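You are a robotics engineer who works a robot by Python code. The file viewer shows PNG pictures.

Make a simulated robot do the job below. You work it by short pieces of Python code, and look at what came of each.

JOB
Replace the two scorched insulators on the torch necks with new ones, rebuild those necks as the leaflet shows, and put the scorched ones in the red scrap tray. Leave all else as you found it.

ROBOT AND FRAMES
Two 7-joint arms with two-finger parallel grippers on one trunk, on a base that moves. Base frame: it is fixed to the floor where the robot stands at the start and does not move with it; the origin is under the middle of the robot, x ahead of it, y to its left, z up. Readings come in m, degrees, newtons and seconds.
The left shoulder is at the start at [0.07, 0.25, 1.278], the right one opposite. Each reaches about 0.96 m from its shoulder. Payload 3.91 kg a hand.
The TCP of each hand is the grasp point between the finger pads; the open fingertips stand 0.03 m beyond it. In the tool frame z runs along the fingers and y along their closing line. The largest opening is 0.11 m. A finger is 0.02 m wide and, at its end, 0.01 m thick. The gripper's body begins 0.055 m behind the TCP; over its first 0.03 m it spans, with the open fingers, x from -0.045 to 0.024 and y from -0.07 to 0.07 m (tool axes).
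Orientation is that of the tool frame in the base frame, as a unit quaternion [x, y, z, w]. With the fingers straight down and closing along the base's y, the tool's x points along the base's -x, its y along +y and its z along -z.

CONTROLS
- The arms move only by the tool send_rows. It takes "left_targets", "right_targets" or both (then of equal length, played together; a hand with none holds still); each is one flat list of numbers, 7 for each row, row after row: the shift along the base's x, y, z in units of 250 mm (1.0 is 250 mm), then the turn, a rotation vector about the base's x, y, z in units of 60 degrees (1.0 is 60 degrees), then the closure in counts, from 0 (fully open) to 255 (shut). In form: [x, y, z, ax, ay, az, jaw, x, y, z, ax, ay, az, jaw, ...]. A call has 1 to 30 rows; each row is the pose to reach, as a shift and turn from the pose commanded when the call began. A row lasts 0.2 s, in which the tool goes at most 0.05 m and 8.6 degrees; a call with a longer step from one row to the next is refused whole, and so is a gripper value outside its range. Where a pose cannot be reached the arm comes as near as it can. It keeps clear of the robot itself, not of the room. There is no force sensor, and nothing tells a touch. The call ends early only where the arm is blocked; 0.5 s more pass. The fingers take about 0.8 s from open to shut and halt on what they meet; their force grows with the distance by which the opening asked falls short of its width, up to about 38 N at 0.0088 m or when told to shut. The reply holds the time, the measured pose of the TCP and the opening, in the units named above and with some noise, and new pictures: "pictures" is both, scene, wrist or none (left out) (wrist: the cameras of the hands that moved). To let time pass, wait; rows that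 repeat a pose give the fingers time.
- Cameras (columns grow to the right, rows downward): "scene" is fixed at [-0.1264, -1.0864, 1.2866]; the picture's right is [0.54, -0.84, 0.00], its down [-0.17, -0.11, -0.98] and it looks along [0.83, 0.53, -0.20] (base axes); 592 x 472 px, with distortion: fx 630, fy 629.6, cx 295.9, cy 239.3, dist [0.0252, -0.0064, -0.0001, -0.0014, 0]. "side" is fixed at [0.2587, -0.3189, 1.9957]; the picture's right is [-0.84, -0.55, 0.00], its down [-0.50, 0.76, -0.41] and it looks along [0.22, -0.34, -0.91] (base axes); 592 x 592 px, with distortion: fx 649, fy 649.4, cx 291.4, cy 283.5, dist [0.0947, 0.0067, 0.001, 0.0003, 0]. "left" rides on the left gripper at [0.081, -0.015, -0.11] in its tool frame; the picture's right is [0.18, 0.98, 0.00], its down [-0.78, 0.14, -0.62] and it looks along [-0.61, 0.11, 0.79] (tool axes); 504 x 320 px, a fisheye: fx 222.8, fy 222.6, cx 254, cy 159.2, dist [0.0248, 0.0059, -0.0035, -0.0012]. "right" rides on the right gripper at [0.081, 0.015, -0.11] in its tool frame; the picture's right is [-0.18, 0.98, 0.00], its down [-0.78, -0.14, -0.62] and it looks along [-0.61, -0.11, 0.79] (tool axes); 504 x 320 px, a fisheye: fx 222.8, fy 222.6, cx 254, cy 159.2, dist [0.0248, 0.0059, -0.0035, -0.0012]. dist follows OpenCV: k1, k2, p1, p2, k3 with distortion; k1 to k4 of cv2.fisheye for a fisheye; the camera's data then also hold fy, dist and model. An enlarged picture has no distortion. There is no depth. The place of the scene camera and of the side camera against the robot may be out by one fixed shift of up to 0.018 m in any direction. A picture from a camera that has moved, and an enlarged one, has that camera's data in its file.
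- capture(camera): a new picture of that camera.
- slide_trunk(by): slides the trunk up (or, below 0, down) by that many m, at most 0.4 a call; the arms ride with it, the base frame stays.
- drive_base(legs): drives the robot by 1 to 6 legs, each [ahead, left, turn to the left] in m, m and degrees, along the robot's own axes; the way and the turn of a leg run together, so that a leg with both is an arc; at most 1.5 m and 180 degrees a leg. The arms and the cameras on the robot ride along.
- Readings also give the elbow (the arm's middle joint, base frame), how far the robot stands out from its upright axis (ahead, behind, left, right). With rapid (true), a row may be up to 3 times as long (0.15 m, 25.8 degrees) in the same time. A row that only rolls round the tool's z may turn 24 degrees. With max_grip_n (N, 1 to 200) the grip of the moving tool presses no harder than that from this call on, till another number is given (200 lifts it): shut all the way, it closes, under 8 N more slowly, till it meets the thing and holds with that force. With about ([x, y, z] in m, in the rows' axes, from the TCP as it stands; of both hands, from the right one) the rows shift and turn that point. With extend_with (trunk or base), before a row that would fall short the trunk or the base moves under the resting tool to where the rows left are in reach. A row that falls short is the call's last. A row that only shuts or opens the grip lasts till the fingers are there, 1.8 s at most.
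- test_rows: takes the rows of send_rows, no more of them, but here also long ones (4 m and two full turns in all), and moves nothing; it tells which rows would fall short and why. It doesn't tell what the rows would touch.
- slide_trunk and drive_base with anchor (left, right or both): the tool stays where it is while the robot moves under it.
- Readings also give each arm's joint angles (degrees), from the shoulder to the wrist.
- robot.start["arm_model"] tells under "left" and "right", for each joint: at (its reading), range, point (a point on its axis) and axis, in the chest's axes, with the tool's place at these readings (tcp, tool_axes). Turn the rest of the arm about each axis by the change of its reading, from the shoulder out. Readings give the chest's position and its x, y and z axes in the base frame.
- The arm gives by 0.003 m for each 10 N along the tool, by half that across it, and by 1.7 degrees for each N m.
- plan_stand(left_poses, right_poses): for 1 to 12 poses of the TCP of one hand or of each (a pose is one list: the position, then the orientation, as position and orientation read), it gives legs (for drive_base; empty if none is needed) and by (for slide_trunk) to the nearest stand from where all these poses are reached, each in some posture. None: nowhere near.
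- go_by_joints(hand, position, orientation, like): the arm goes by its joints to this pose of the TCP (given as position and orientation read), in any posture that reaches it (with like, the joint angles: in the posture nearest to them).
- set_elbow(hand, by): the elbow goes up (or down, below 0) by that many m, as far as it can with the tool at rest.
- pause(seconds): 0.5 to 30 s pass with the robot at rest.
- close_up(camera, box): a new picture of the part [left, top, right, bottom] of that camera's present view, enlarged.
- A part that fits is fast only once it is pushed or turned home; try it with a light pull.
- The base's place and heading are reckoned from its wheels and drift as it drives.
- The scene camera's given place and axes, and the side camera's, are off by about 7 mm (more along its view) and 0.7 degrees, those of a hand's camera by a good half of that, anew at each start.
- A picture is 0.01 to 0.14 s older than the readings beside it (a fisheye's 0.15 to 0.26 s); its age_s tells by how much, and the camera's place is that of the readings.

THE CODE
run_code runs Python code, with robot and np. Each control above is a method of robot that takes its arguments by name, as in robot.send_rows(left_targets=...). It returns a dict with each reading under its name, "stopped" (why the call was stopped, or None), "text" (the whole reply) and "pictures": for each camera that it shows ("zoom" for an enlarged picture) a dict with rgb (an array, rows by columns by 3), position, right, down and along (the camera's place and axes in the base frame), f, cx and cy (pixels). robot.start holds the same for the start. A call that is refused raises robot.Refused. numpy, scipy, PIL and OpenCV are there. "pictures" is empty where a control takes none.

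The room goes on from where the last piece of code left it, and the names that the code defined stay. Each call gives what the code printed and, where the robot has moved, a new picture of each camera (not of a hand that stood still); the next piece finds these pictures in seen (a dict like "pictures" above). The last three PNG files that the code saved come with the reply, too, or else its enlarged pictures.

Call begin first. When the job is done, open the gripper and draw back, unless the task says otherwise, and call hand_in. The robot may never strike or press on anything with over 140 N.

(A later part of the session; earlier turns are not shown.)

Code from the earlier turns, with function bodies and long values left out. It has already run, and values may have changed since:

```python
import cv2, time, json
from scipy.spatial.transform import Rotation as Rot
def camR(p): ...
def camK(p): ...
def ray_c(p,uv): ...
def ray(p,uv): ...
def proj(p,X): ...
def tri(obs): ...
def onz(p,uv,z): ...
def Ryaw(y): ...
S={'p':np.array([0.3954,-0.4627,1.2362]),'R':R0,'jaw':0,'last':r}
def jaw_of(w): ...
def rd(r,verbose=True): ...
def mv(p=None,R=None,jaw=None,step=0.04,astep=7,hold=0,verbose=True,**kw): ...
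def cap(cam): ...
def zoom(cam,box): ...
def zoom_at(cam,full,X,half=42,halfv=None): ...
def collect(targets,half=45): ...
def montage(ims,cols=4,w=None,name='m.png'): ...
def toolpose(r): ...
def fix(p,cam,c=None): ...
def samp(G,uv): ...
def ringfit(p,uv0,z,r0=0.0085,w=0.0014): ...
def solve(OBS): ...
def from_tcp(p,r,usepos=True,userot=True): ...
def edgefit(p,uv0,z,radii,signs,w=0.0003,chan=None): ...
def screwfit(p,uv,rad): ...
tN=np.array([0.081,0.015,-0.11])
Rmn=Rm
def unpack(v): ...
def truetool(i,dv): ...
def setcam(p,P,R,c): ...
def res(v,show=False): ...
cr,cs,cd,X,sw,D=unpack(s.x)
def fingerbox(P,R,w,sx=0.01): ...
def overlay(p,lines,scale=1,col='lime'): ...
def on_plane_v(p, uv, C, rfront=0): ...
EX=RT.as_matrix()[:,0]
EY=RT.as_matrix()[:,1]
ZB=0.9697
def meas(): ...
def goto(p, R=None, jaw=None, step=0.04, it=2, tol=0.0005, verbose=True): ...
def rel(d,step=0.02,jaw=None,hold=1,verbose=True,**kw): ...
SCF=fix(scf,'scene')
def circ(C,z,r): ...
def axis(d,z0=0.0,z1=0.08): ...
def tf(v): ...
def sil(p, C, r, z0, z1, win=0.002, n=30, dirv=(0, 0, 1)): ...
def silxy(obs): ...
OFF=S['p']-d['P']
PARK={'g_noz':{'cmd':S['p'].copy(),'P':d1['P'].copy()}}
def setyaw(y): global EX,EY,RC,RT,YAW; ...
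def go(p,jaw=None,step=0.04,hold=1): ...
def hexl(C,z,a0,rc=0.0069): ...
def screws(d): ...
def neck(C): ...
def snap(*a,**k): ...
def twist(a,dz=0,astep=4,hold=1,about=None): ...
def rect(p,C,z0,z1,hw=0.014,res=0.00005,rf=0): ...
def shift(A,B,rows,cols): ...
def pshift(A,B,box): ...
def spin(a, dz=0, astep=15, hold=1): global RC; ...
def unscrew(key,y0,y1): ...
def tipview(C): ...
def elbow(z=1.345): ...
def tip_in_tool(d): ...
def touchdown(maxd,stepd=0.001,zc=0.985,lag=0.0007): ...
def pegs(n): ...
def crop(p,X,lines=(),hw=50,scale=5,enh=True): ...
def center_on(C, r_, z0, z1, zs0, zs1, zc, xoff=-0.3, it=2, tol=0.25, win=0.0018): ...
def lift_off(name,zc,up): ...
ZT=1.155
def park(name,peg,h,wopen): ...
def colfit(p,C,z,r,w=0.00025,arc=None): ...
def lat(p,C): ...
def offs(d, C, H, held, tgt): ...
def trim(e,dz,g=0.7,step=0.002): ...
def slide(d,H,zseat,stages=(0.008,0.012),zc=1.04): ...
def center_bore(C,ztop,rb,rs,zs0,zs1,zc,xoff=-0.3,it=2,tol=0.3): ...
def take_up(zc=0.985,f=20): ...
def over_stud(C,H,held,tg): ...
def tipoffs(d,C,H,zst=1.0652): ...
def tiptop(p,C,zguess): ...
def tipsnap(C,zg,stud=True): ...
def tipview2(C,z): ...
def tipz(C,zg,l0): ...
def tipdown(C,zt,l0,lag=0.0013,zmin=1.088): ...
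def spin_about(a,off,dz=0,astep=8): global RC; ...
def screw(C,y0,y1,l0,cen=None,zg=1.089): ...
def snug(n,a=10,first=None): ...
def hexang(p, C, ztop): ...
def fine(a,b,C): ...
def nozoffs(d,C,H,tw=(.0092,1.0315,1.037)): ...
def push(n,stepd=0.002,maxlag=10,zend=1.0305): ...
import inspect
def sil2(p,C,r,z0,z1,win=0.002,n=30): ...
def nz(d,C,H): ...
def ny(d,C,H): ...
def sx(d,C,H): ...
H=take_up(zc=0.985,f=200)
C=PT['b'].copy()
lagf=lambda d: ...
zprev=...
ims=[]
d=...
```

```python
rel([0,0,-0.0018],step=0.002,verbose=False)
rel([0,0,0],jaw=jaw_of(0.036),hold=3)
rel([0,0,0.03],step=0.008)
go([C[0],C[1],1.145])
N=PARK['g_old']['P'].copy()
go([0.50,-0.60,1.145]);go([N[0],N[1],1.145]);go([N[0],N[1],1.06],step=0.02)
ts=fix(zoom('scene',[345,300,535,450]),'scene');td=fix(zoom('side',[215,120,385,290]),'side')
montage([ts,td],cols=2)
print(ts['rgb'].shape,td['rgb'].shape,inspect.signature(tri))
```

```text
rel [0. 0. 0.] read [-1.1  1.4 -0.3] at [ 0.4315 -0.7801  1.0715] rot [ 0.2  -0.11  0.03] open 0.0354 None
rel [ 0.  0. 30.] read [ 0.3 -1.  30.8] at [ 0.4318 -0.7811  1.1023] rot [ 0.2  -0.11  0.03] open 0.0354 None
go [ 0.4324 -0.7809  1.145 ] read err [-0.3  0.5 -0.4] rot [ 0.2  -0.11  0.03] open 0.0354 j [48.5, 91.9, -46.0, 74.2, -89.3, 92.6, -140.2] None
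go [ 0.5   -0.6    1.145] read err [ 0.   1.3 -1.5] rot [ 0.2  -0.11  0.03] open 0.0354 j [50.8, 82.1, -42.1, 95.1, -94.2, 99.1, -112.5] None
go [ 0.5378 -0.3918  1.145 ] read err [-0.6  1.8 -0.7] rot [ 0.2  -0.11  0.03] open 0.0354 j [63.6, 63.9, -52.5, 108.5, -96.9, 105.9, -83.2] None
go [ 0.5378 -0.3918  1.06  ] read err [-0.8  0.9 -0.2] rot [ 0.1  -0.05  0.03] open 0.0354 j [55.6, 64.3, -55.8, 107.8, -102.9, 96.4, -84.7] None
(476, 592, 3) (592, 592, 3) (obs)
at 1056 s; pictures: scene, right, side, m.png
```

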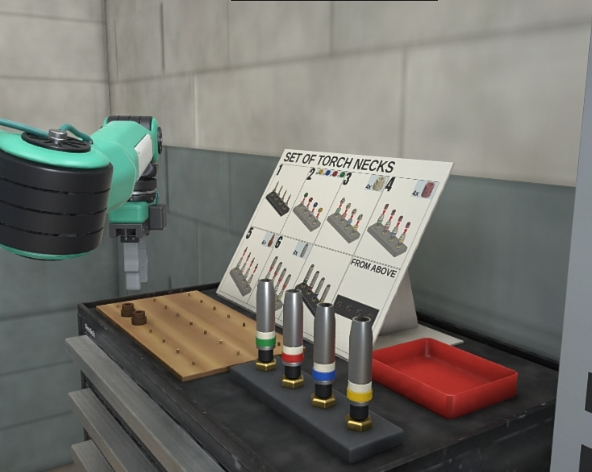

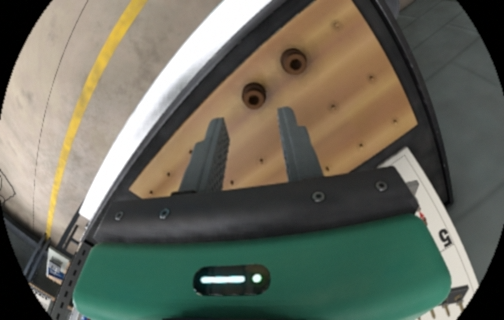

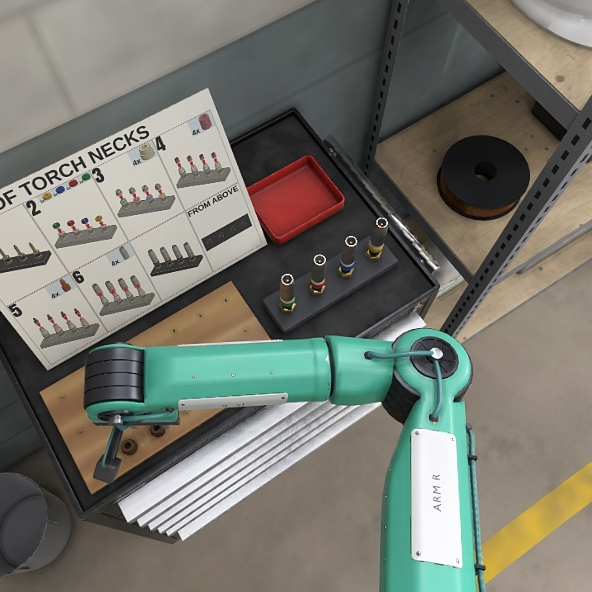

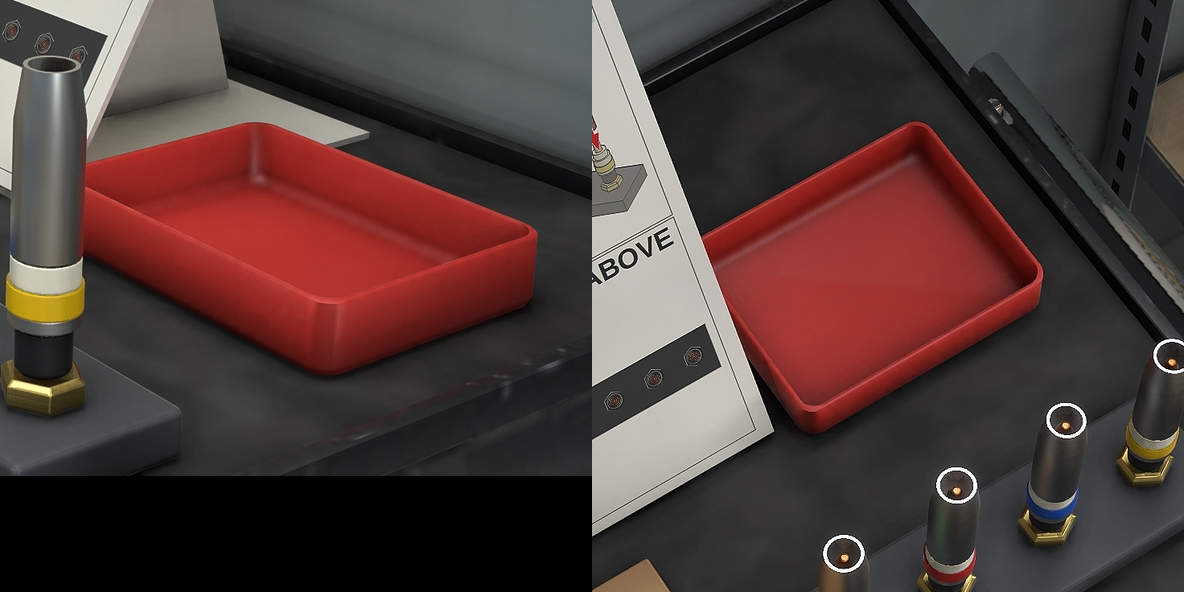

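```python
a=tri([(ts,(327,302)),(td,(448,272))]);b=tri([(ts,(534,230)),(td,(328,124))]);print(a,b)
sc=fix(cap('scene'),'scene');sd=fix(cap('side'),'side')
lt=tri([(sc,(454,162)),(sd,(208,88))]);print('leaflet top right',lt)
za=(a[0] if isinstance(a,tuple) else a)[2]
print('corner3',onz(td,(220,412),za),'corner4',onz(ts,(253,124),za))
print('leaflet bottom right',onz(td,(182,433),0.963),'tray foot',onz(ts,(330,375),0.96),onz(td,(222,434),0.96))
d=snap(zc=0.985,wz=0.985)
zt=ZB+0.018
xy,r2,q2=colfit(d['wr'],N,zt,0.0092);print('collar',xy,r2,q2,tf(xy-d['P'][:2]))
montage([overlay(d['wr'],[circ(xy,zt,.0092),circ(xy,ZB,.0115)]),overlay(d['sc'],[circ(xy,zt,.0092),circ(xy,ZB,.0115)])],cols=2)
```

```text
(array([ 0.5069, -0.897 ,  0.9908]), [0.0007594157258115114, 0.0007594157258113856]) (array([ 0.6085, -0.9414,  0.9913]), [0.0006441583589158221, 0.0006441583589158669])
leaflet top right (array([ 0.7159, -0.8167,  1.2271]), [0.0006973730022633703, 0.0006973730022634704])
corner3 [ 0.561  -0.7651  0.9908] corner4 [ 0.6636 -0.8093  0.9908]
leaflet bottom right [ 0.579  -0.7563  0.963 ] tray foot [ 0.514  -0.8967  0.96  ] [ 0.5623 -0.7683  0.96  ]
snap P [ 0.5374 -0.3916  1.0591] P-cmd [-0.41  0.24 -0.9 ] q 98 tilt [ 0.21 -0.05  0.05]
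collar [ 0.5384 -0.3904] 9.108414155705638 35.51968103249539 [0.437 1.402]
at 1057 s; pictures: scene, side, m.png
```

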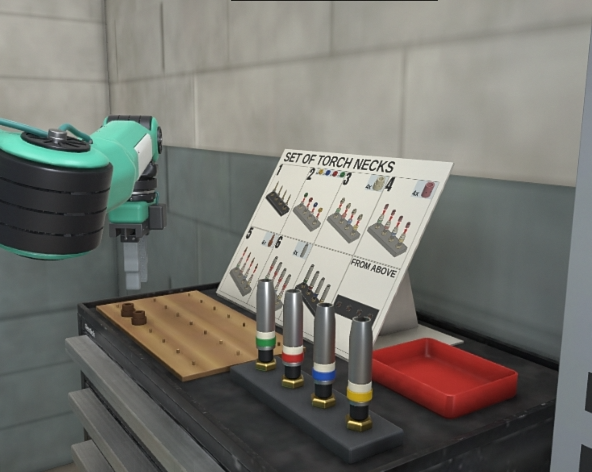

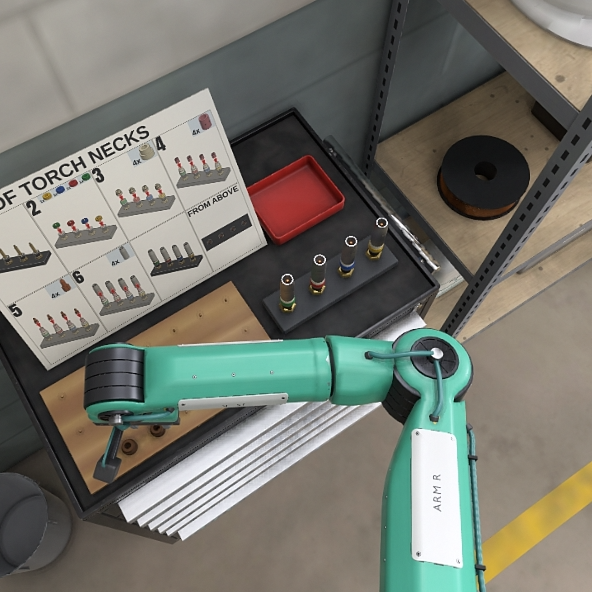

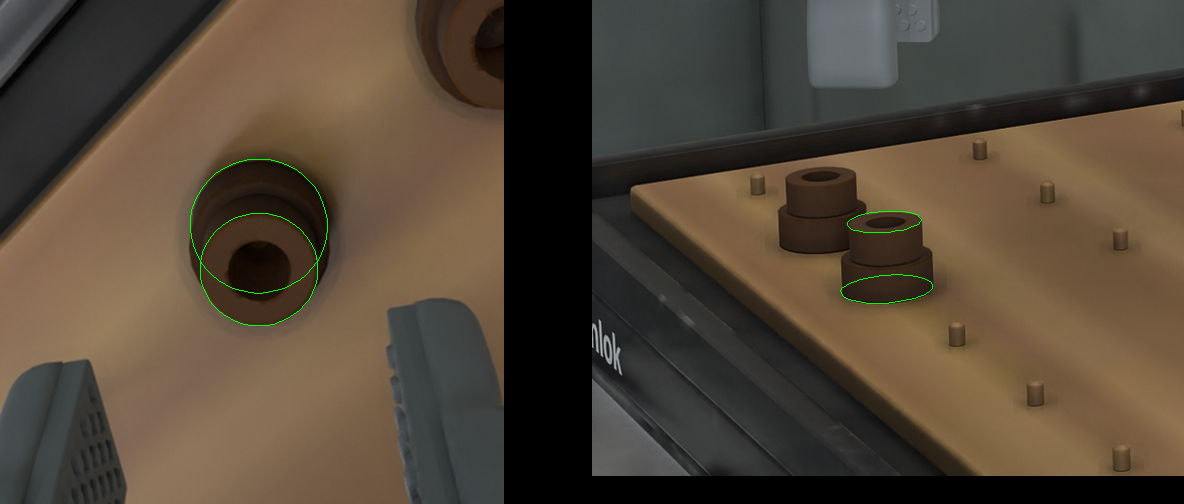

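```python
TC=np.array([0.585,-0.853]);U=np.array([0.379,0.925]);V=np.array([0.917,-0.399])
def tst(pts):
    rows=[]
    for p in pts: rows+=[*((np.array(p)+OFF-S['p'])/0.25),0,0,0,S['jaw']]
    print(robot.test_rows(right_targets=[float(x) for x in rows])['text'])
for uu,vv in ((-0.022,-0.02),(-0.022,0.02),(0.005,-0.02),(-0.035,-0.02)):
    p=TC+U*uu+V*vv;print(uu,vv,p)
    tst([[0.5378,-0.39,1.15],[0.51,-0.60,1.15],[0.50,-0.78,1.15],[p[0],p[1],1.15],[p[0],p[1],1.08],[p[0],p[1],1.004]])
```

```text
-0.022 -0.02 [ 0.5583 -0.8654]
right hand would fall short: row 4, 5, 6 (row 4: joint 7 at its end (1 is at the shoulder); short by 0.013 m and 0.0 degrees; no clear posture reaches the last pose from here; it does with the base 0.0 m ahead and -0.1 to the left; it does with the tool turned by [-25.0, -16.0, 0.0] degrees about the base axes; with extend_with the robot looks for a place from which the rows are in reach)
-0.022 0.02 [ 0.595  -0.8813]
right hand would fall short: row 4, 5, 6 (row 4: joint 4, 7 at its end (1 is at the shoulder); short by 0.048 m and 0.0 degrees; no clear posture reaches the last pose from here; it does with the base 0.2 m ahead and 0.0 to the left; with extend_with the robot looks for a place from which the rows are in reach)
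0.005 -0.02 [ 0.5686 -0.8404]
right hand would fall short: row 6 (row 6: joint 7 at its end (1 is at the shoulder); short by 0.036 m and 0.0 degrees; the last pose is in reach with the trunk moved by -0.1 m; with extend_with the robot looks for a place from which the rows are in reach)
-0.035 -0.02 [ 0.5534 -0.8774]
right hand would fall short: row 4, 5, 6 (row 4: joint 7 at its end (1 is at the shoulder); short by 0.019 m and 0.0 degrees; no clear posture reaches the last pose from here; it does with the base 0.071 m ahead and -0.071 to the left; it does with the tool turned by [-25.0, -16.0, 0.0] degrees about the base axes; with extend_with the robot looks for a place from which the rows are in reach)
at 1057 s; pictures: scene, side
```

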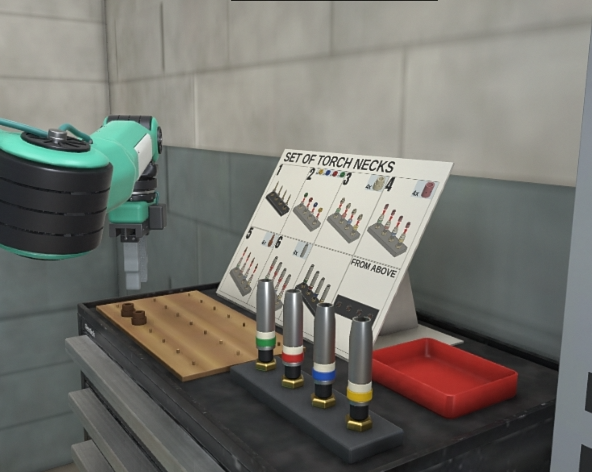

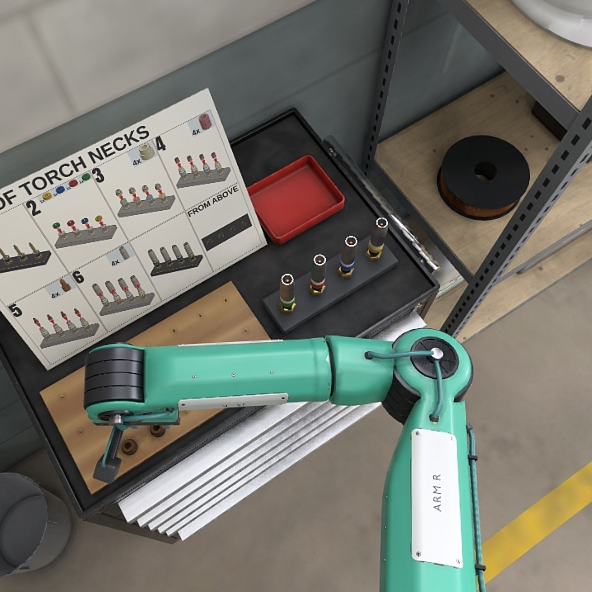

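```python
print('cart foot',onz(sd,(425,372),0.02),'drawer edge',onz(sd,(382,404),0.15),'bin',onz(sd,(70,520),0.3))
e=tf(xy-d['P'][:2])
rel(np.r_[(EX*e[0]+EY*e[1])[:2]/1e3*0.8,0],verbose=False)
rel([0,0,ZB+0.048-d['P'][2]],step=0.012)
d=snap(zc=0.985,wz=0.985)
xy2,r2,q2=colfit(d['wr'],xy,zt,0.0092);e=tf(xy2-d['P'][:2]);print('collar-tool',e,r2,q2)
rel(np.r_[(EX*e[0]+EY*e[1])[:2]/1e3*0.7,ZB+0.0395-d['P'][2]],step=0.003)
H=take_up(zc=0.985,f=20)
d=snap(zc=ZT-H,wz=ZT-H);montage([d['sc'],d['wr']],cols=2)
```

```text
cart foot [ 0.2083 -1.0426  0.02  ] drawer edge [ 0.2697 -0.8448  0.15  ] bin [ 0.7653 -0.1484  0.3   ]
rel [  0.    0.  -41.4] read [  1.2  -1.1 -40.8] at [ 0.5387 -0.3907  1.0174] rot [ 0.1  -0.05  0.03] open 0.0354 None
snap P [ 0.5381 -0.3907  1.0184] P-cmd [-0.52  0.22 -0.2 ] q 89 tilt [ 0.18 -0.08  0.06]
collar-tool [-0.1004 -0.4599] 8.95556896720061 33.661635368960084
rel [-0.23 -0.23 -9.2 ] read [-1.7  1.3 -9.2] at [ 0.537  -0.3894  1.0083] rot [ 0.1  -0.05  0.03] open 0.0354 None
rel [0. 0. 0.] read [ 0.1 -0.1  0.5] at [ 0.5371 -0.3895  1.0088] rot [ 0.1  -0.05  0.03] open 0.0173 None
snap P [ 0.5378 -0.3908  1.0088] P-cmd [-0.59  0.36 -0.57] q 47 tilt [ 0.08 -0.04  0.06]
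hang 0.0391337933059539
rel [ 0.  0. 20.] read [ 1.3  0.2 20.5] at [ 0.5384 -0.3894  1.0293] rot [ 0.1  -0.05  0.03] open 0.0173 None
go [ 0.5383 -0.3911  1.155 ] read err [1.3 0.3 0.7] rot [0.   0.   0.03] open 0.0173 j [64.3, 63.4, -51.6, 108.0, -96.5, 107.5, -83.2] None
snap P [ 0.5386 -0.3917  1.1549] P-cmd [ 0.26 -0.6  -0.08] q 93 tilt [ 0.06 -0.04  0.06]
at 1066 s; pictures: scene, right, side, m.png
```

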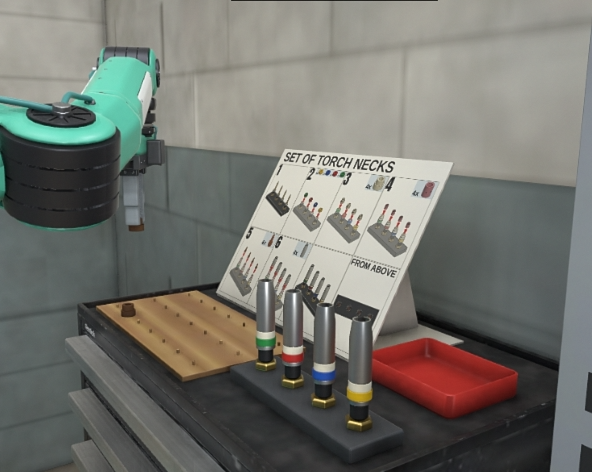

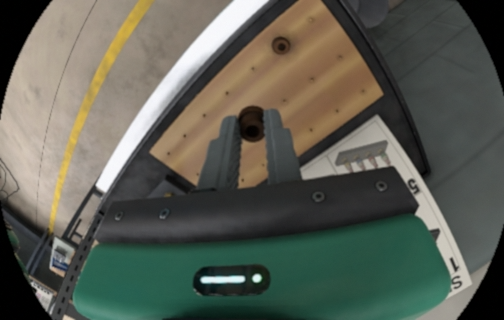

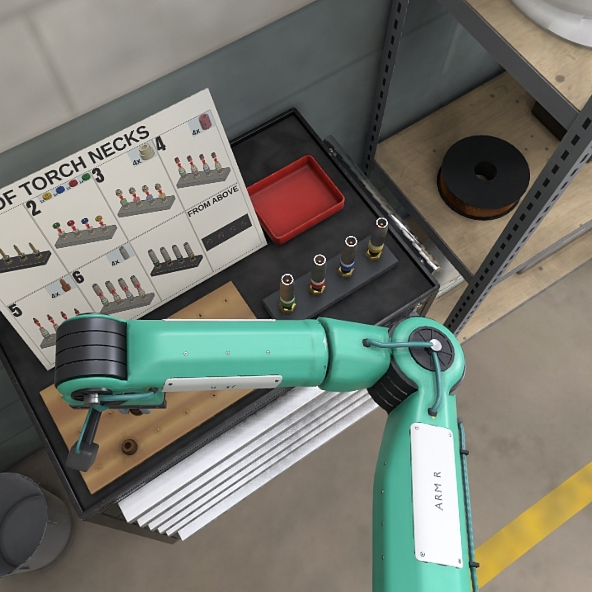

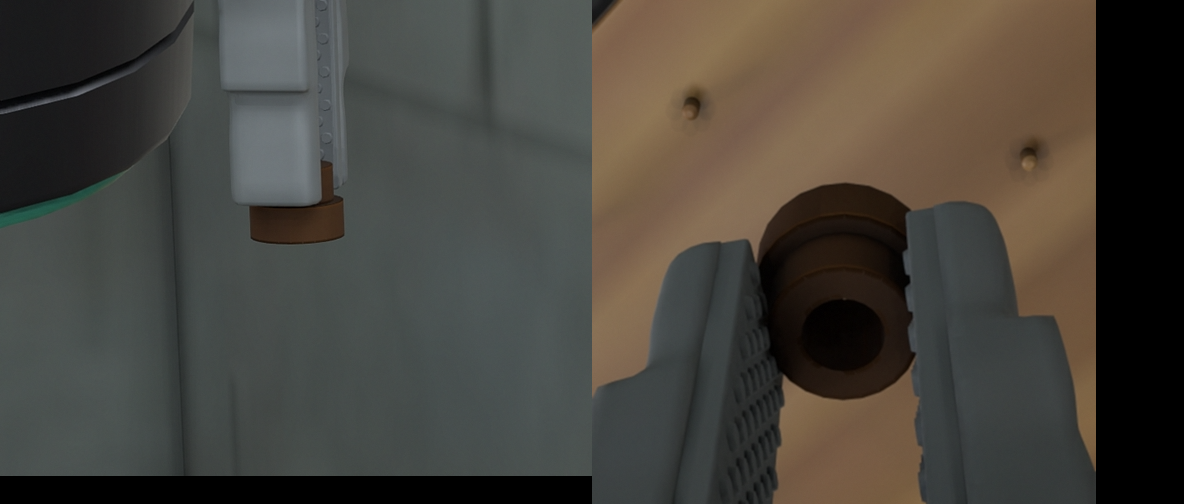

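```python
def avgread(n=5):
    Ps=[];Qs=[]
    for k in range(n):
        S['last']=robot.pause(seconds=0.5);P,Q=meas();Ps.append(P);Qs.append(Q.as_quat())
    return np.mean(Ps,0),Rot.from_quat(Qs).mean()
P0,Q0=avgread(3);pose0=np.array(S['last']['robot x, y, heading']);cmd0=S['p'].copy()
r=robot.drive_base(legs=[[0.04,-0.12,0]]);print(r['text'])
P1,Q1=avgread(3);print(P1-P0,(Q1*Q0.inv()).as_rotvec(degrees=True))
```

```text
time: 1069.7
left_position: [0.5434, -0.1342, 1.2337]
left_orientation: [-0.001, 1.0, 0.001, 0.0]
left_opening: 0.1098
left_joint angles: [104.5, 18.3, -89.1, 102.8, -75.6, 92.2, -95.0]
left_elbow: [0.4857, 0.2374, 1.4052]
right_position: [0.5787, -0.5118, 1.1535]
right_orientation: [0.477, 0.879, 0.002, -0.001]
right_opening: 0.0173
right_joint angles: [64.3, 63.3, -51.6, 108.1, -96.5, 107.5, -83.1]
right_elbow: [0.293, -0.7221, 1.2383]
trunk travel left (down, up): [-0.745, 0.195]
robot x, y, heading: [0.0459, -0.1205, 0.1]
stands out: [0.599, 0.29, 0.414, 0.686]
chest position: [0.046, -0.1247, 1.309]
chest axes: [[1.0, 0.0009, -0.0039], [-0.0009, 1.0, 0.0015], [0.0039, -0.0015, 1.0]]
[ 0.0417 -0.1207  0.0001] [0.1554 0.0461 0.0001]
at 1071 s; pictures: scene, right, left, side
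```

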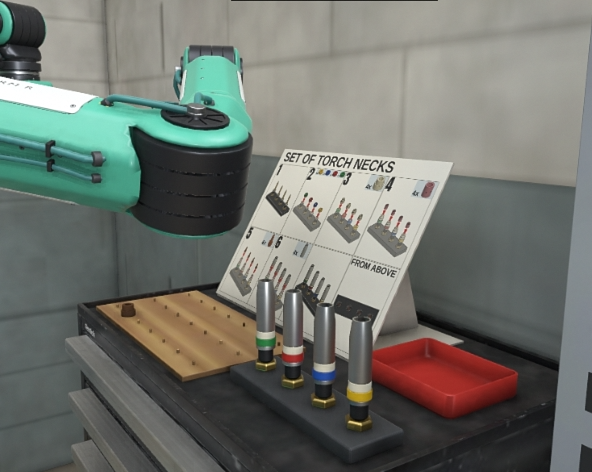

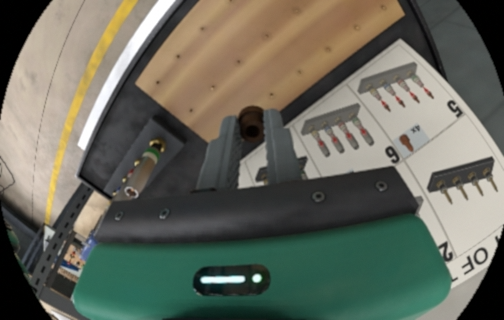

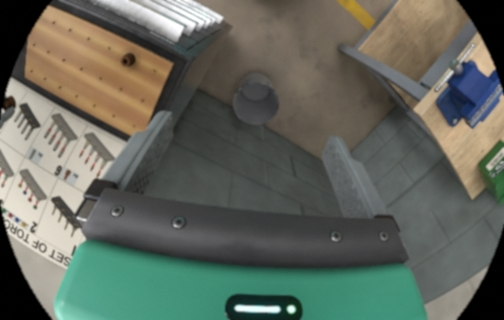

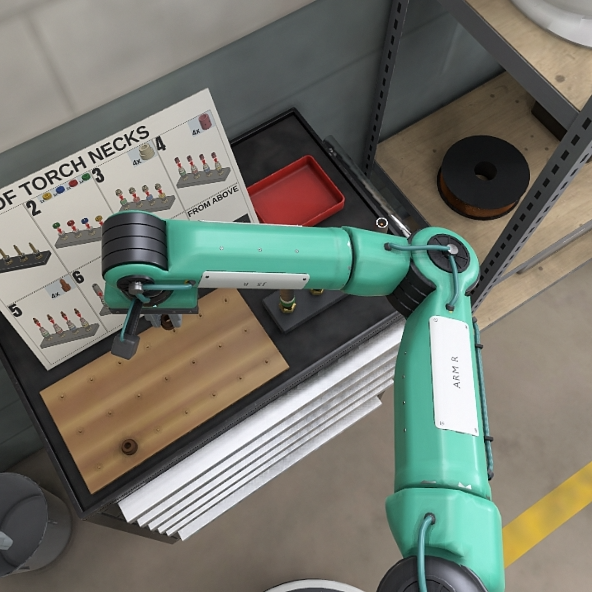

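```python
S['p']=cmd0+(P1-P0)*[1,1,0]
for uu,vv in ((-0.022,-0.018),(-0.022,0.018)):
    p=TC+U*uu+V*vv;print(uu,vv,p)
    tst([[0.54,-0.70,1.155],[0.53,-0.80,1.155],[p[0],p[1],1.155],[p[0],p[1],1.08],[p[0],p[1],1.004]])
```

```text
-0.022 -0.018 [ 0.5602 -0.8662]
every row is in reach
-0.022 0.018 [ 0.5932 -0.8805]
every row is in reach
at 1071 s; pictures: scene, side
```

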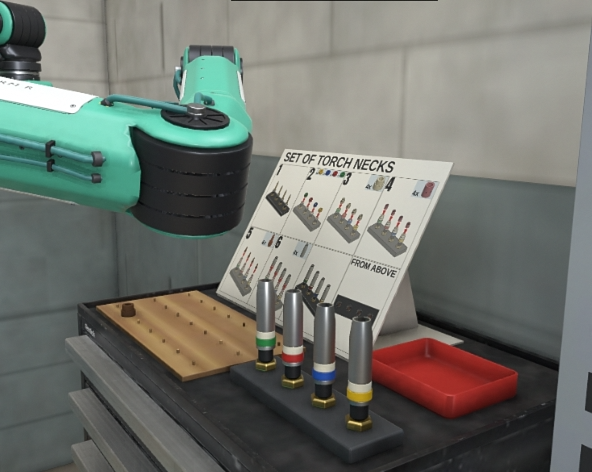

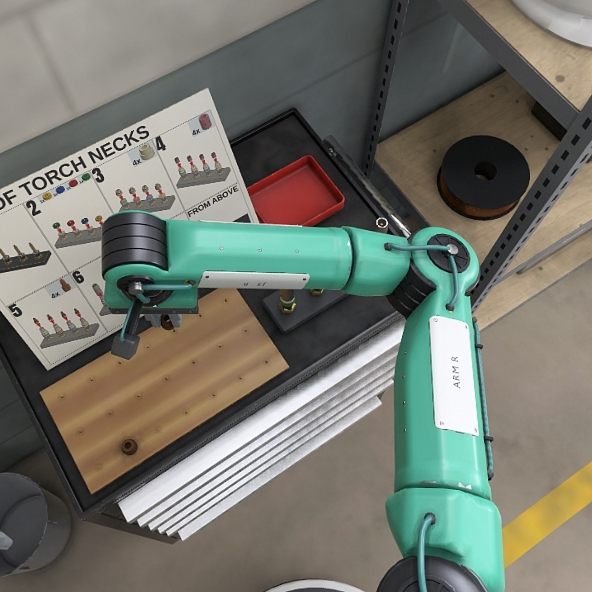

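```python
elbow(1.32)
T1=TC+U*-0.022+V*0.018;T2=TC+U*-0.022+V*-0.018
go([0.54,-0.70,1.16]);go([0.53,-0.80,1.16]);print(S['last']['right_elbow'])
go([T1[0],T1[1],1.16]);print(S['last']['right_elbow'])
go([T1[0],T1[1],1.07],step=0.02);print(S['last']['right_elbow'])
d=snap(zc=1.02,wz=0.98);montage([d['sc'],d['wr']],cols=2)
```

```text
elbow [0.2887, -0.7314, 1.2755] [78.1, 66.5, -69.0, 108.0, -91.5, 100.8, -82.6] [0.5795, -0.5121, 1.1541]
go [ 0.54 -0.7   1.16] read err [0.8 0.7 0.6] rot [0.16 0.05 0.03] open 0.0173 j [74.5, 83.3, -66.0, 97.6, -90.7, 98.6, -109.2] None
go [ 0.53 -0.8   1.16] read err [-0.4 -0.7 -0.3] rot [0.16 0.05 0.03] open 0.0173 j [73.1, 85.7, -64.7, 84.6, -92.1, 98.1, -124.5] None
[0.161, -0.7696, 1.3012]
go [ 0.5932 -0.8805  1.16  ] read err [ 1.1 -0.9 -1.5] rot [ 0.26 -0.01  0.03] open 0.0173 j [78.2, 72.3, -63.2, 56.0, -101.8, 100.6, -141.2] None
[0.2511, -0.747, 1.2861]
go [ 0.5932 -0.8805  1.07  ] read err [-1.2  0.3 -1. ] rot [0.16 0.05 0.03] open 0.0173 j [72.0, 73.2, -70.4, 56.7, -95.5, 89.0, -140.3] None
[0.2389, -0.7484, 1.27]
snap P [ 0.5926 -0.8797  1.0688] P-cmd [-0.56  0.83 -1.24] q 43 tilt [0.13 0.01 0.09]
at 1079 s; pictures: scene, right, side, m.png
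```

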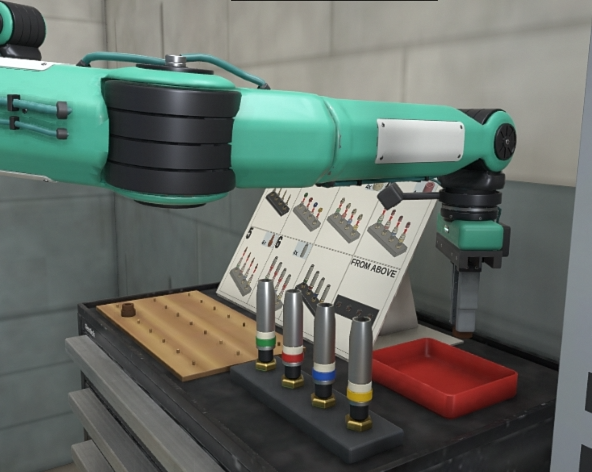

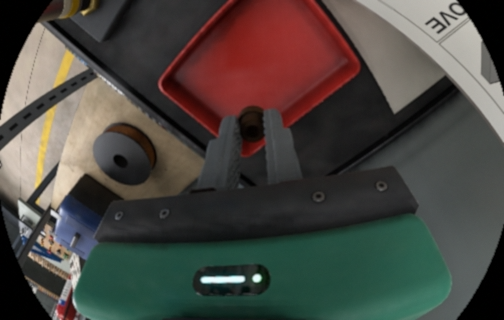

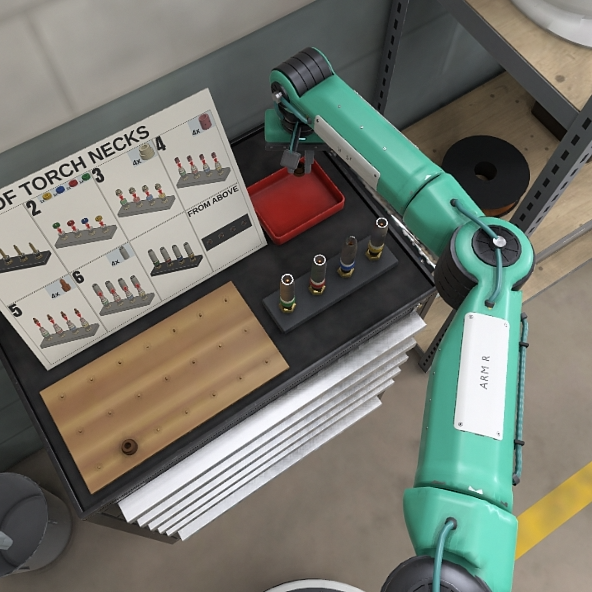

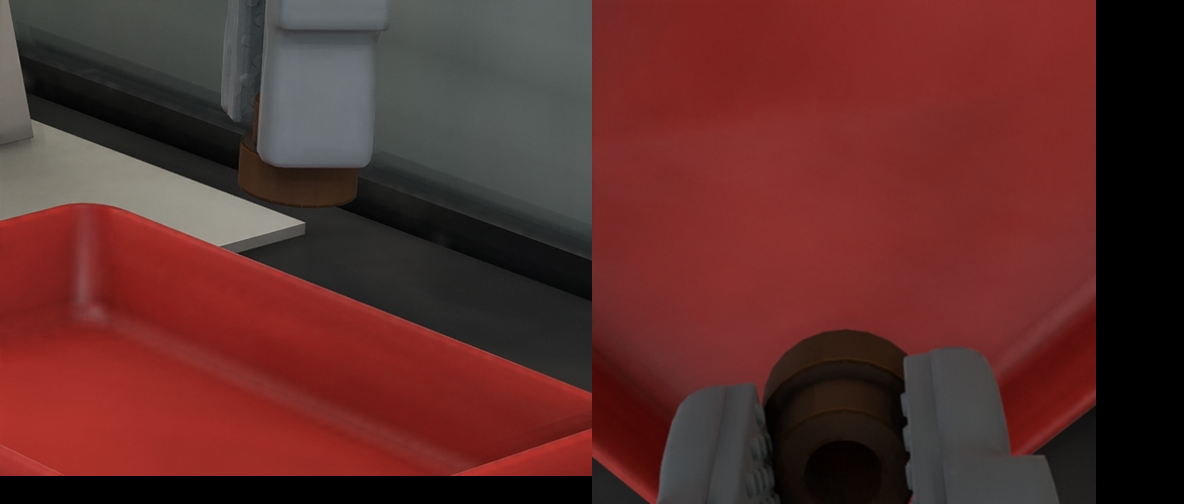

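```python
o,dv=ray(ts,(257,183));tt=np.linalg.norm(np.array([0.6636-0.004,-0.8093-0.002])-o[:2])/np.linalg.norm(dv[:2]);print('floor z about',(o+dv*tt)[2])
go([T1[0],T1[1],0.973+H],step=0.012)
u=proj(SCF,[T1[0],T1[1],1.0])[0];box=[u[0]-49,u[1]-39,u[0]+49,u[1]+40]
def zs(): 
    S['last']=robot.pause(seconds=0.5);return fix(zoom('scene',box),'scene')
A0=zs();uu=proj(A0,[T1[0],T1[1],1.005])[0];print(uu)
montage([A0],cols=1)
```

```text
floor z about 0.9655495072531424
go [ 0.5932 -0.8805  1.0121] read err [-0.6  0.3 -1.9] rot [0.16 0.05 0.03] open 0.0173 j [66.3, 71.6, -71.2, 54.4, -93.7, 82.5, -141.2] None
[299.9484 211.3369]
at 1081 s; pictures: scene, right, side, m.png
```

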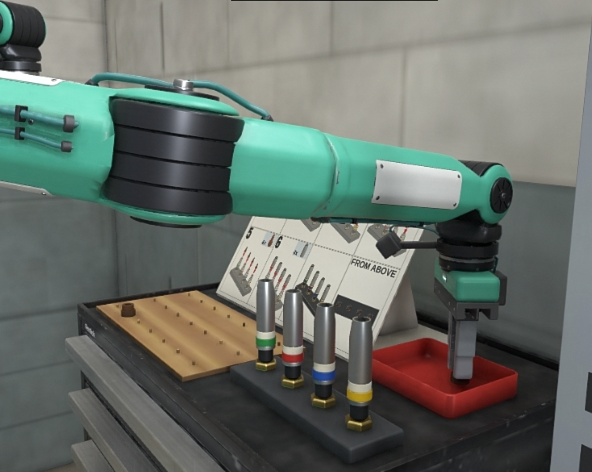

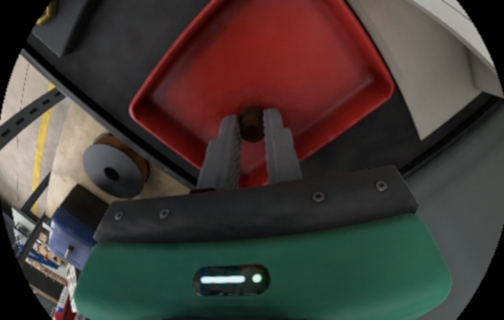

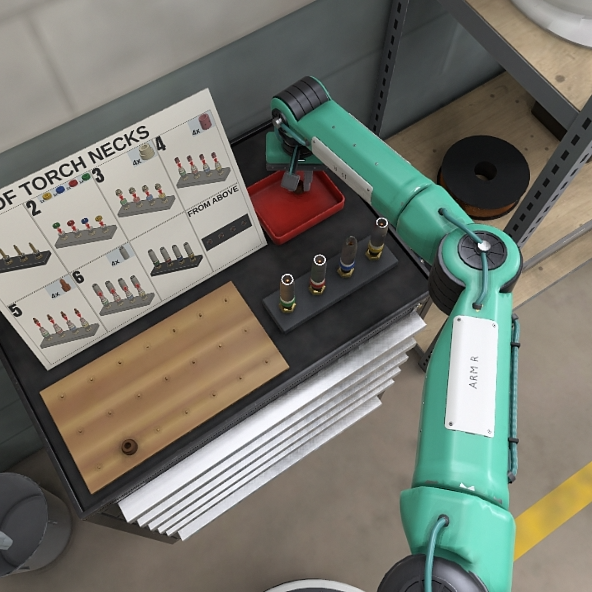

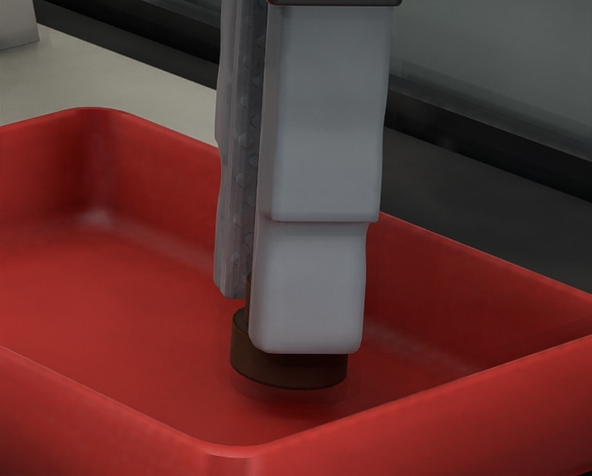

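```python
def vshift(A,B,box,m=70):
    x0,y0,x1,y1=box;a=A['rgb'][y0:y1,x0:x1].astype(np.float32);b=B['rgb'][y0-8:y1+m,x0-12:x1+12].astype(np.float32)
    r=cv2.matchTemplate(b,a,cv2.TM_CCOEFF_NORMED);y,x=np.unravel_index(r.argmax(),r.shape);return x-12,y-8,round(float(r.max()),3)
def setdown(A0,tb,pxmm=4.7,n=7):
    tot=0
    for k in range(n):
        rel([0,0,-0.0015],step=0.001,verbose=False);tot+=1.5;A1=zs();sh=vshift(A0,A1,tb);print(tot,sh,'moved mm',round(sh[1]/pxmm,2),'lag',round(tot-sh[1]/pxmm,2))
        if tot-sh[1]/pxmm>1.0:break
    return A1
A1=setdown(A0,(265,195,360,250))
montage([A0,A1],cols=2)
```

```text
1.5 (np.int64(0), np.int64(4), 0.986) moved mm 0.85 lag 0.65
3.0 (np.int64(-2), np.int64(14), 0.988) moved mm 2.98 lag 0.02
4.5 (np.int64(-1), np.int64(22), 0.983) moved mm 4.68 lag -0.18
6.0 (np.int64(1), np.int64(29), 0.989) moved mm 6.17 lag -0.17
7.5 (np.int64(-3), np.int64(32), 0.991) moved mm 6.81 lag 0.69
9.0 (np.int64(-5), np.int64(32), 0.988) moved mm 6.81 lag 2.19
at 1088 s; pictures: scene, right, side, m.png
```

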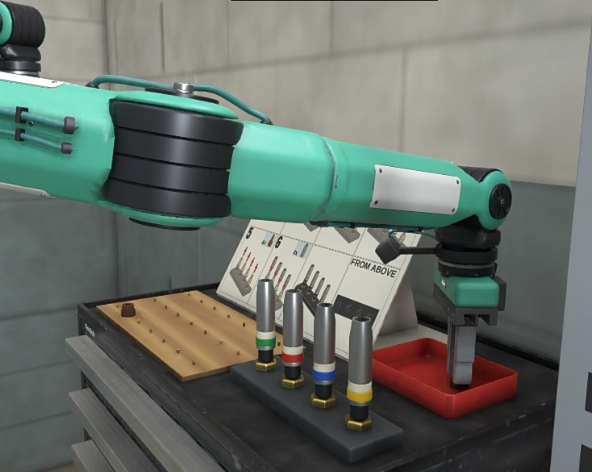

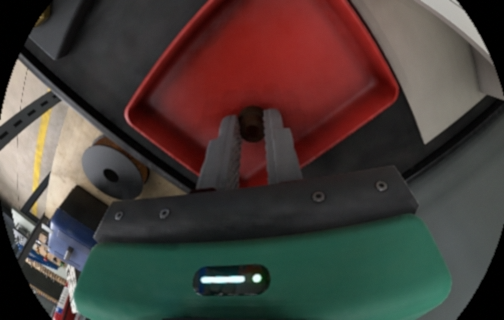

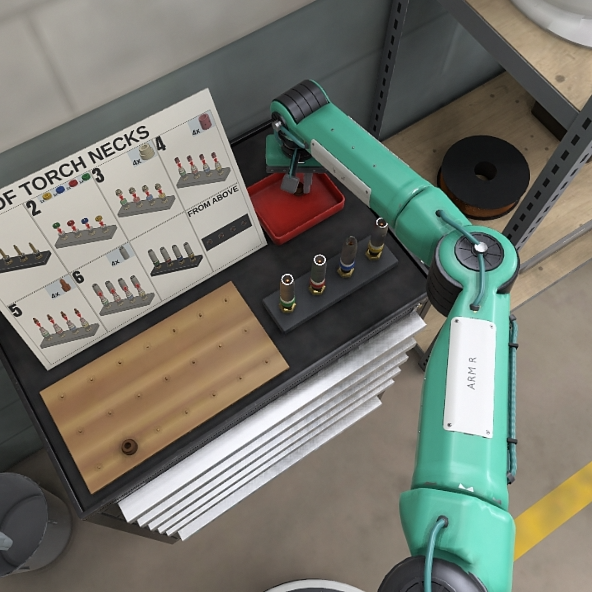

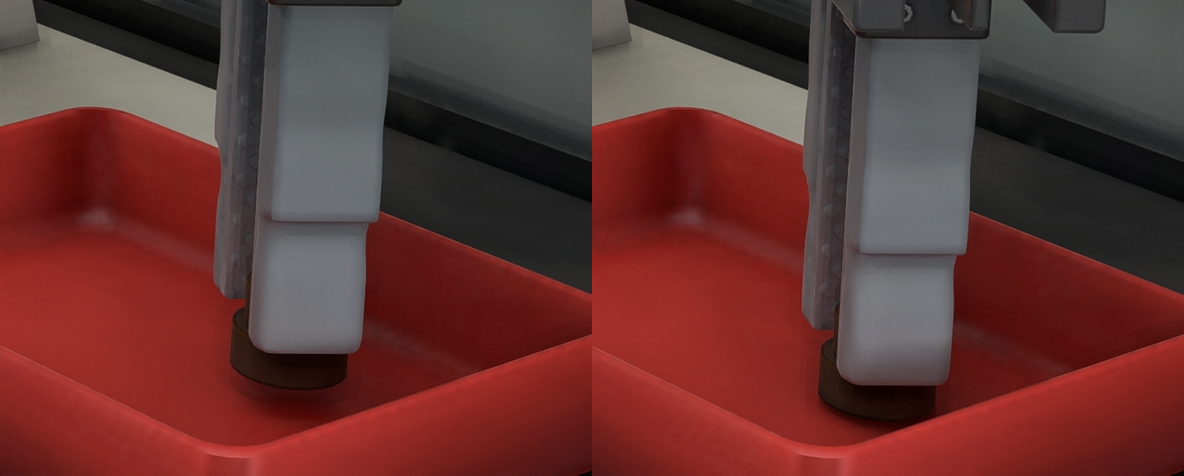

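```python
rel([0,0,0.0018],verbose=False);ZTR=(S['p']-OFF)[2]-H;print('cmd floor',ZTR)
rel([0,0,0],jaw=jaw_of(0.032),hold=3)
rel([0,0,0.03],step=0.008);go([T1[0],T1[1],1.16],step=0.03)
rows=[]
for f in (1/3,2/3,1,1): rows+=[0,0.12*f/0.25,0,0,0,0,0]
r=robot.send_rows(left_targets=rows);print(r['left_position'],r['stopped']);S['last']=r
go([0.53,-0.80,1.16]);go([0.53,-0.60,1.16]);print(S['last']['right_elbow'])
N=PARK['b_old']['P'].copy()
go([N[0],N[1],1.16]);print(S['last']['right_elbow'])
```

```text
cmd floor 0.9657999999999995
rel [0. 0. 0.] read [-1.7  0.5 -1. ] at [ 0.5928 -0.8796  1.0032] rot [ 0.1  -0.05  0.13] open 0.0322 None
rel [ 0.  0. 30.] read [ 0.7  0.3 29.9] at [ 0.5935 -0.8793  1.0331] rot [ 0.1  -0.05  0.13] open 0.0322 None
go [ 0.5932 -0.8805  1.16  ] read err [ 0.   0.8 -0.6] rot [ 0.1  -0.05  0.13] open 0.0322 j [80.6, 72.7, -66.7, 56.5, -100.3, 100.1, -140.8] None
[0.5416, -0.013, 1.2346] None
go [ 0.53 -0.8   1.16] read err [ 1.6 -1.4 -1.3] rot [0.05 0.1  0.13] open 0.0322 j [74.3, 85.7, -66.1, 84.6, -92.0, 97.9, -124.5] None
go [ 0.53 -0.6   1.16] read err [-1.1  1.4 -1.3] rot [ 0.1  -0.05  0.13] open 0.0322 j [72.3, 79.8, -63.2, 110.4, -89.7, 99.7, -93.1] None
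[0.1988, -0.7603, 1.2905]
go [ 0.5576 -0.3466  1.16  ] read err [-1.2  0.5 -1.8] rot [0.05 0.1  0.13] open 0.0322 j [80.3, 49.6, -70.3, 115.7, -90.6, 103.6, -58.1] None
[0.3815, -0.663, 1.2652]
at 1099 s; pictures: scene, right, left, side
```

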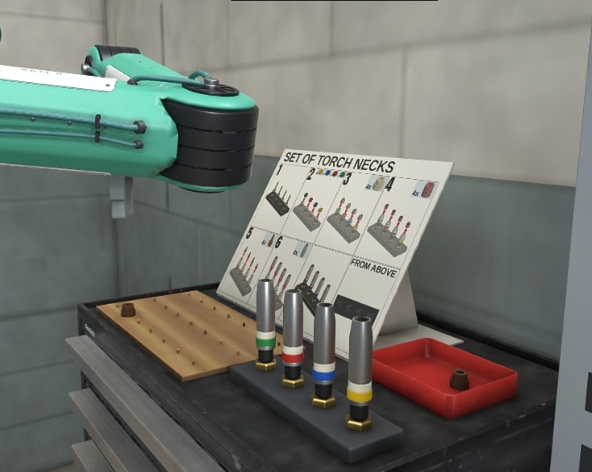

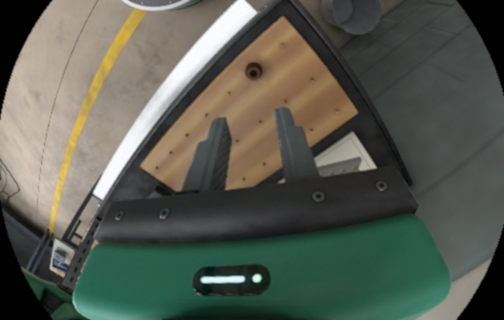

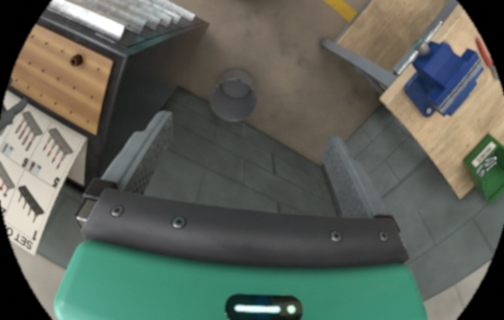

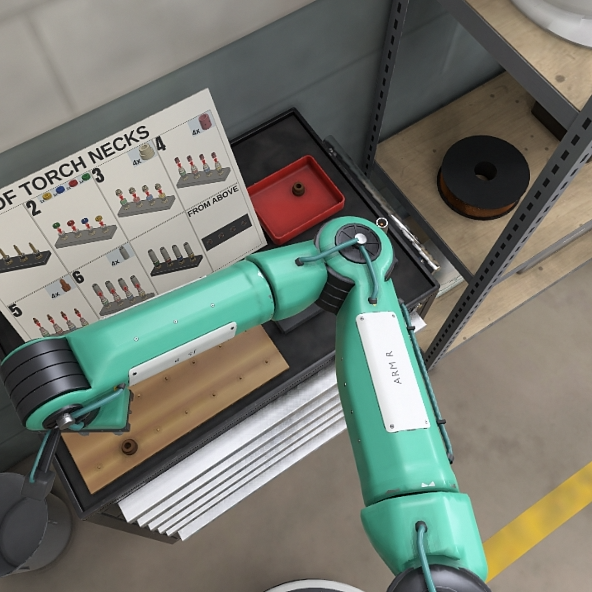

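```python
go([N[0],N[1],1.10],step=0.02);print(S['last']['right_elbow']);elbow(1.30)
go([N[0],N[1],1.05],step=0.02);print(S['last']['right_elbow'])
def wsnap(z,half=42):
    S['last']=robot.pause(seconds=0.5);P,Q=meas();full=cap('right');R=camR(full)@Rmn.T
    R=Rot.from_matrix([R,Q.as_matrix()]).mean().as_matrix();P=(P+full['position']-R@tN+2*(S['p']-OFF))/4
    u=proj(setcam(full,P,R,cr),[P[0],P[1],z])[0];cy=max(u[1],half)
    return {'P':P,'R':R,'wr':setcam(zoom('right',[u[0]-half,cy-half,u[0]+half,cy+half]),P,R,cr)}
d=wsnap(0.985);zt=ZB+0.018
xy,r2,q2=colfit(d['wr'],N,zt,0.0092);print('collar',xy,r2,q2,tf(xy-d['P'][:2]),d['P'])
montage([overlay(d['wr'],[circ(xy,zt,.0092),circ(xy,ZB,.0115)])],cols=1)
```

```text
go [ 0.5576 -0.3466  1.1   ] read err [-0.8 -0.3 -0.9] rot [0.05 0.1  0.13] open 0.0322 j [74.7, 50.2, -73.1, 116.2, -96.7, 98.6, -59.1] None
[0.3723, -0.6665, 1.2382]
elbow [0.3767, -0.67, 1.289] [87.3, 51.4, -88.0, 116.1, -91.8, 90.4, -58.5] [0.5586, -0.3455, 1.0992]
go [ 0.5576 -0.3466  1.05  ] read err [-1.1  0.6 -0.6] rot [0.05 0.1  0.13] open 0.0322 j [82.5, 51.3, -90.2, 115.4, -97.0, 86.4, -58.7] None
[0.3768, -0.6731, 1.2675]
collar [ 0.558  -0.3476] 9.140835076785269 35.68604267759087 [-1.2514  0.282 ] [ 0.5571 -0.3467  1.0499]
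at 1103 s; pictures: scene, right, side, m.png
```

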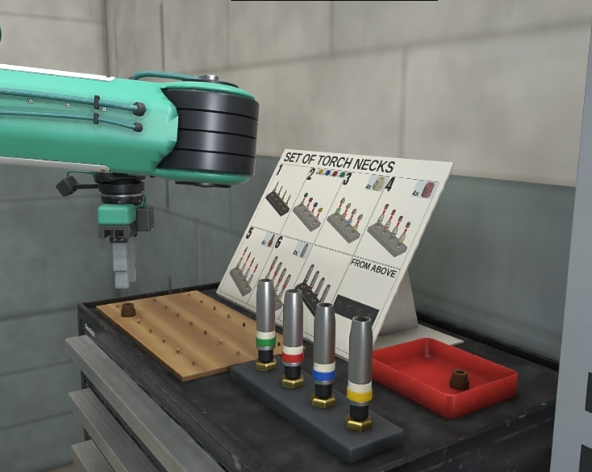

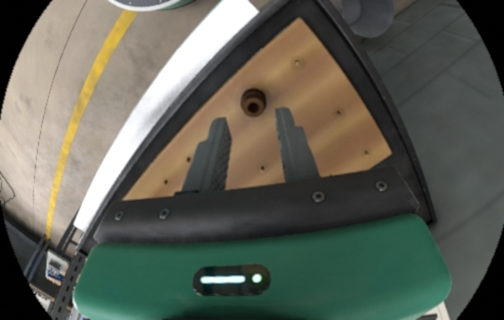

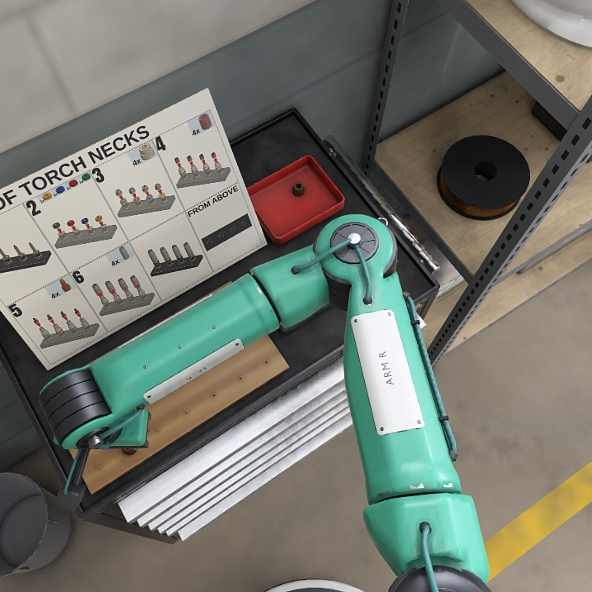

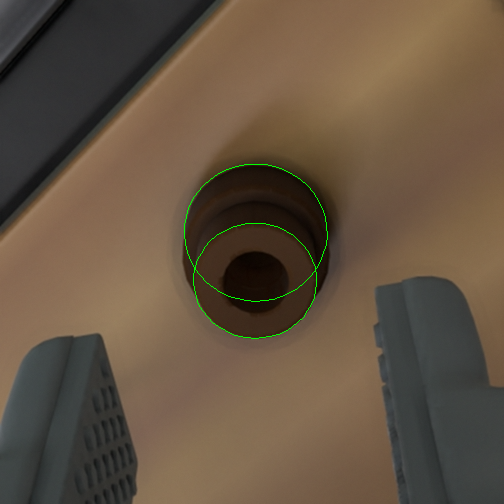

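```python
e=tf(xy-d['P'][:2])
rel(np.r_[(EX*e[0]+EY*e[1])[:2]/1e3*0.8,0],verbose=False)
rel([0,0,ZB+0.048-d['P'][2]],step=0.012);print(S['last']['right_elbow'])
d=snap(zc=0.985,wz=0.985)
xy2,r2,q2=colfit(d['wr'],xy,zt,0.0092);e=tf(xy2-d['P'][:2]);print('collar-tool',e,r2,q2)
i0=d['sc']
rel(np.r_[(EX*e[0]+EY*e[1])[:2]/1e3*0.7,ZB+0.0395-(S['p']-OFF)[2]],step=0.003)
rel([0,0,0],jaw=255,hold=4,max_grip_n=20)
d=snap(zc=0.985,wz=0.985);i1=d['sc'];H=(S['p']-OFF)[2]-ZB;print(H,S['last']['right_opening'])
rel([0,0,0.02],step=0.004);go([*(S['p']-OFF)[:2],1.16])
d=snap(zc=1.16-H,wz=1.16-H);montage([i1,d['sc'],d['wr']],cols=3)
```

```text
rel [  0.     0.   -32.15] read [ -1.2  -0.2 -32.8] at [ 0.558  -0.3475  1.0162] rot [0.05 0.1  0.13] open 0.0322 None
[0.3762, -0.6697, 1.2529]
snap P [ 0.5569 -0.3466  1.0171] P-cmd [-1.5   0.73 -0.78] q 86 tilt [0.06 0.1  0.16]
collar-tool [-0.1889 -0.1777] 8.950677586731704 40.44438033554043
rel [-0.03 -0.18 -8.65] read [ 1.1 -0.4 -7.1] at [ 0.559  -0.3477  1.0092] rot [0.05 0.1  0.13] open 0.0322 None
rel [0. 0. 0.] read [ 0.   0.2 -0.1] at [ 0.559  -0.3475  1.0091] rot [0.26 0.25 0.03] open 0.0172 None
snap P [ 0.5576 -0.3474  1.0083] P-cmd [-0.75  0.05 -0.94] q 51 tilt [0.19 0.27 0.06]
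0.03950000000000009 0.0172
rel [ 0.  0. 20.] read [-0.7  0.5 18.1] at [ 0.5583 -0.347   1.0271] rot [0.26 0.25 0.03] open 0.0172 None
go [ 0.5583 -0.3475  1.16  ] read err [ 0.8  0.5 -1.6] rot [0.22 0.4  0.03] open 0.0172 j [91.9, 51.1, -84.0, 115.2, -85.6, 96.1, -58.7] None
snap P [ 0.5577 -0.3469  1.1595] P-cmd [-0.66  0.6  -0.54] q 82 tilt [0.21 0.22 0.17]
at 1112 s; pictures: scene, right, side, m.png
```

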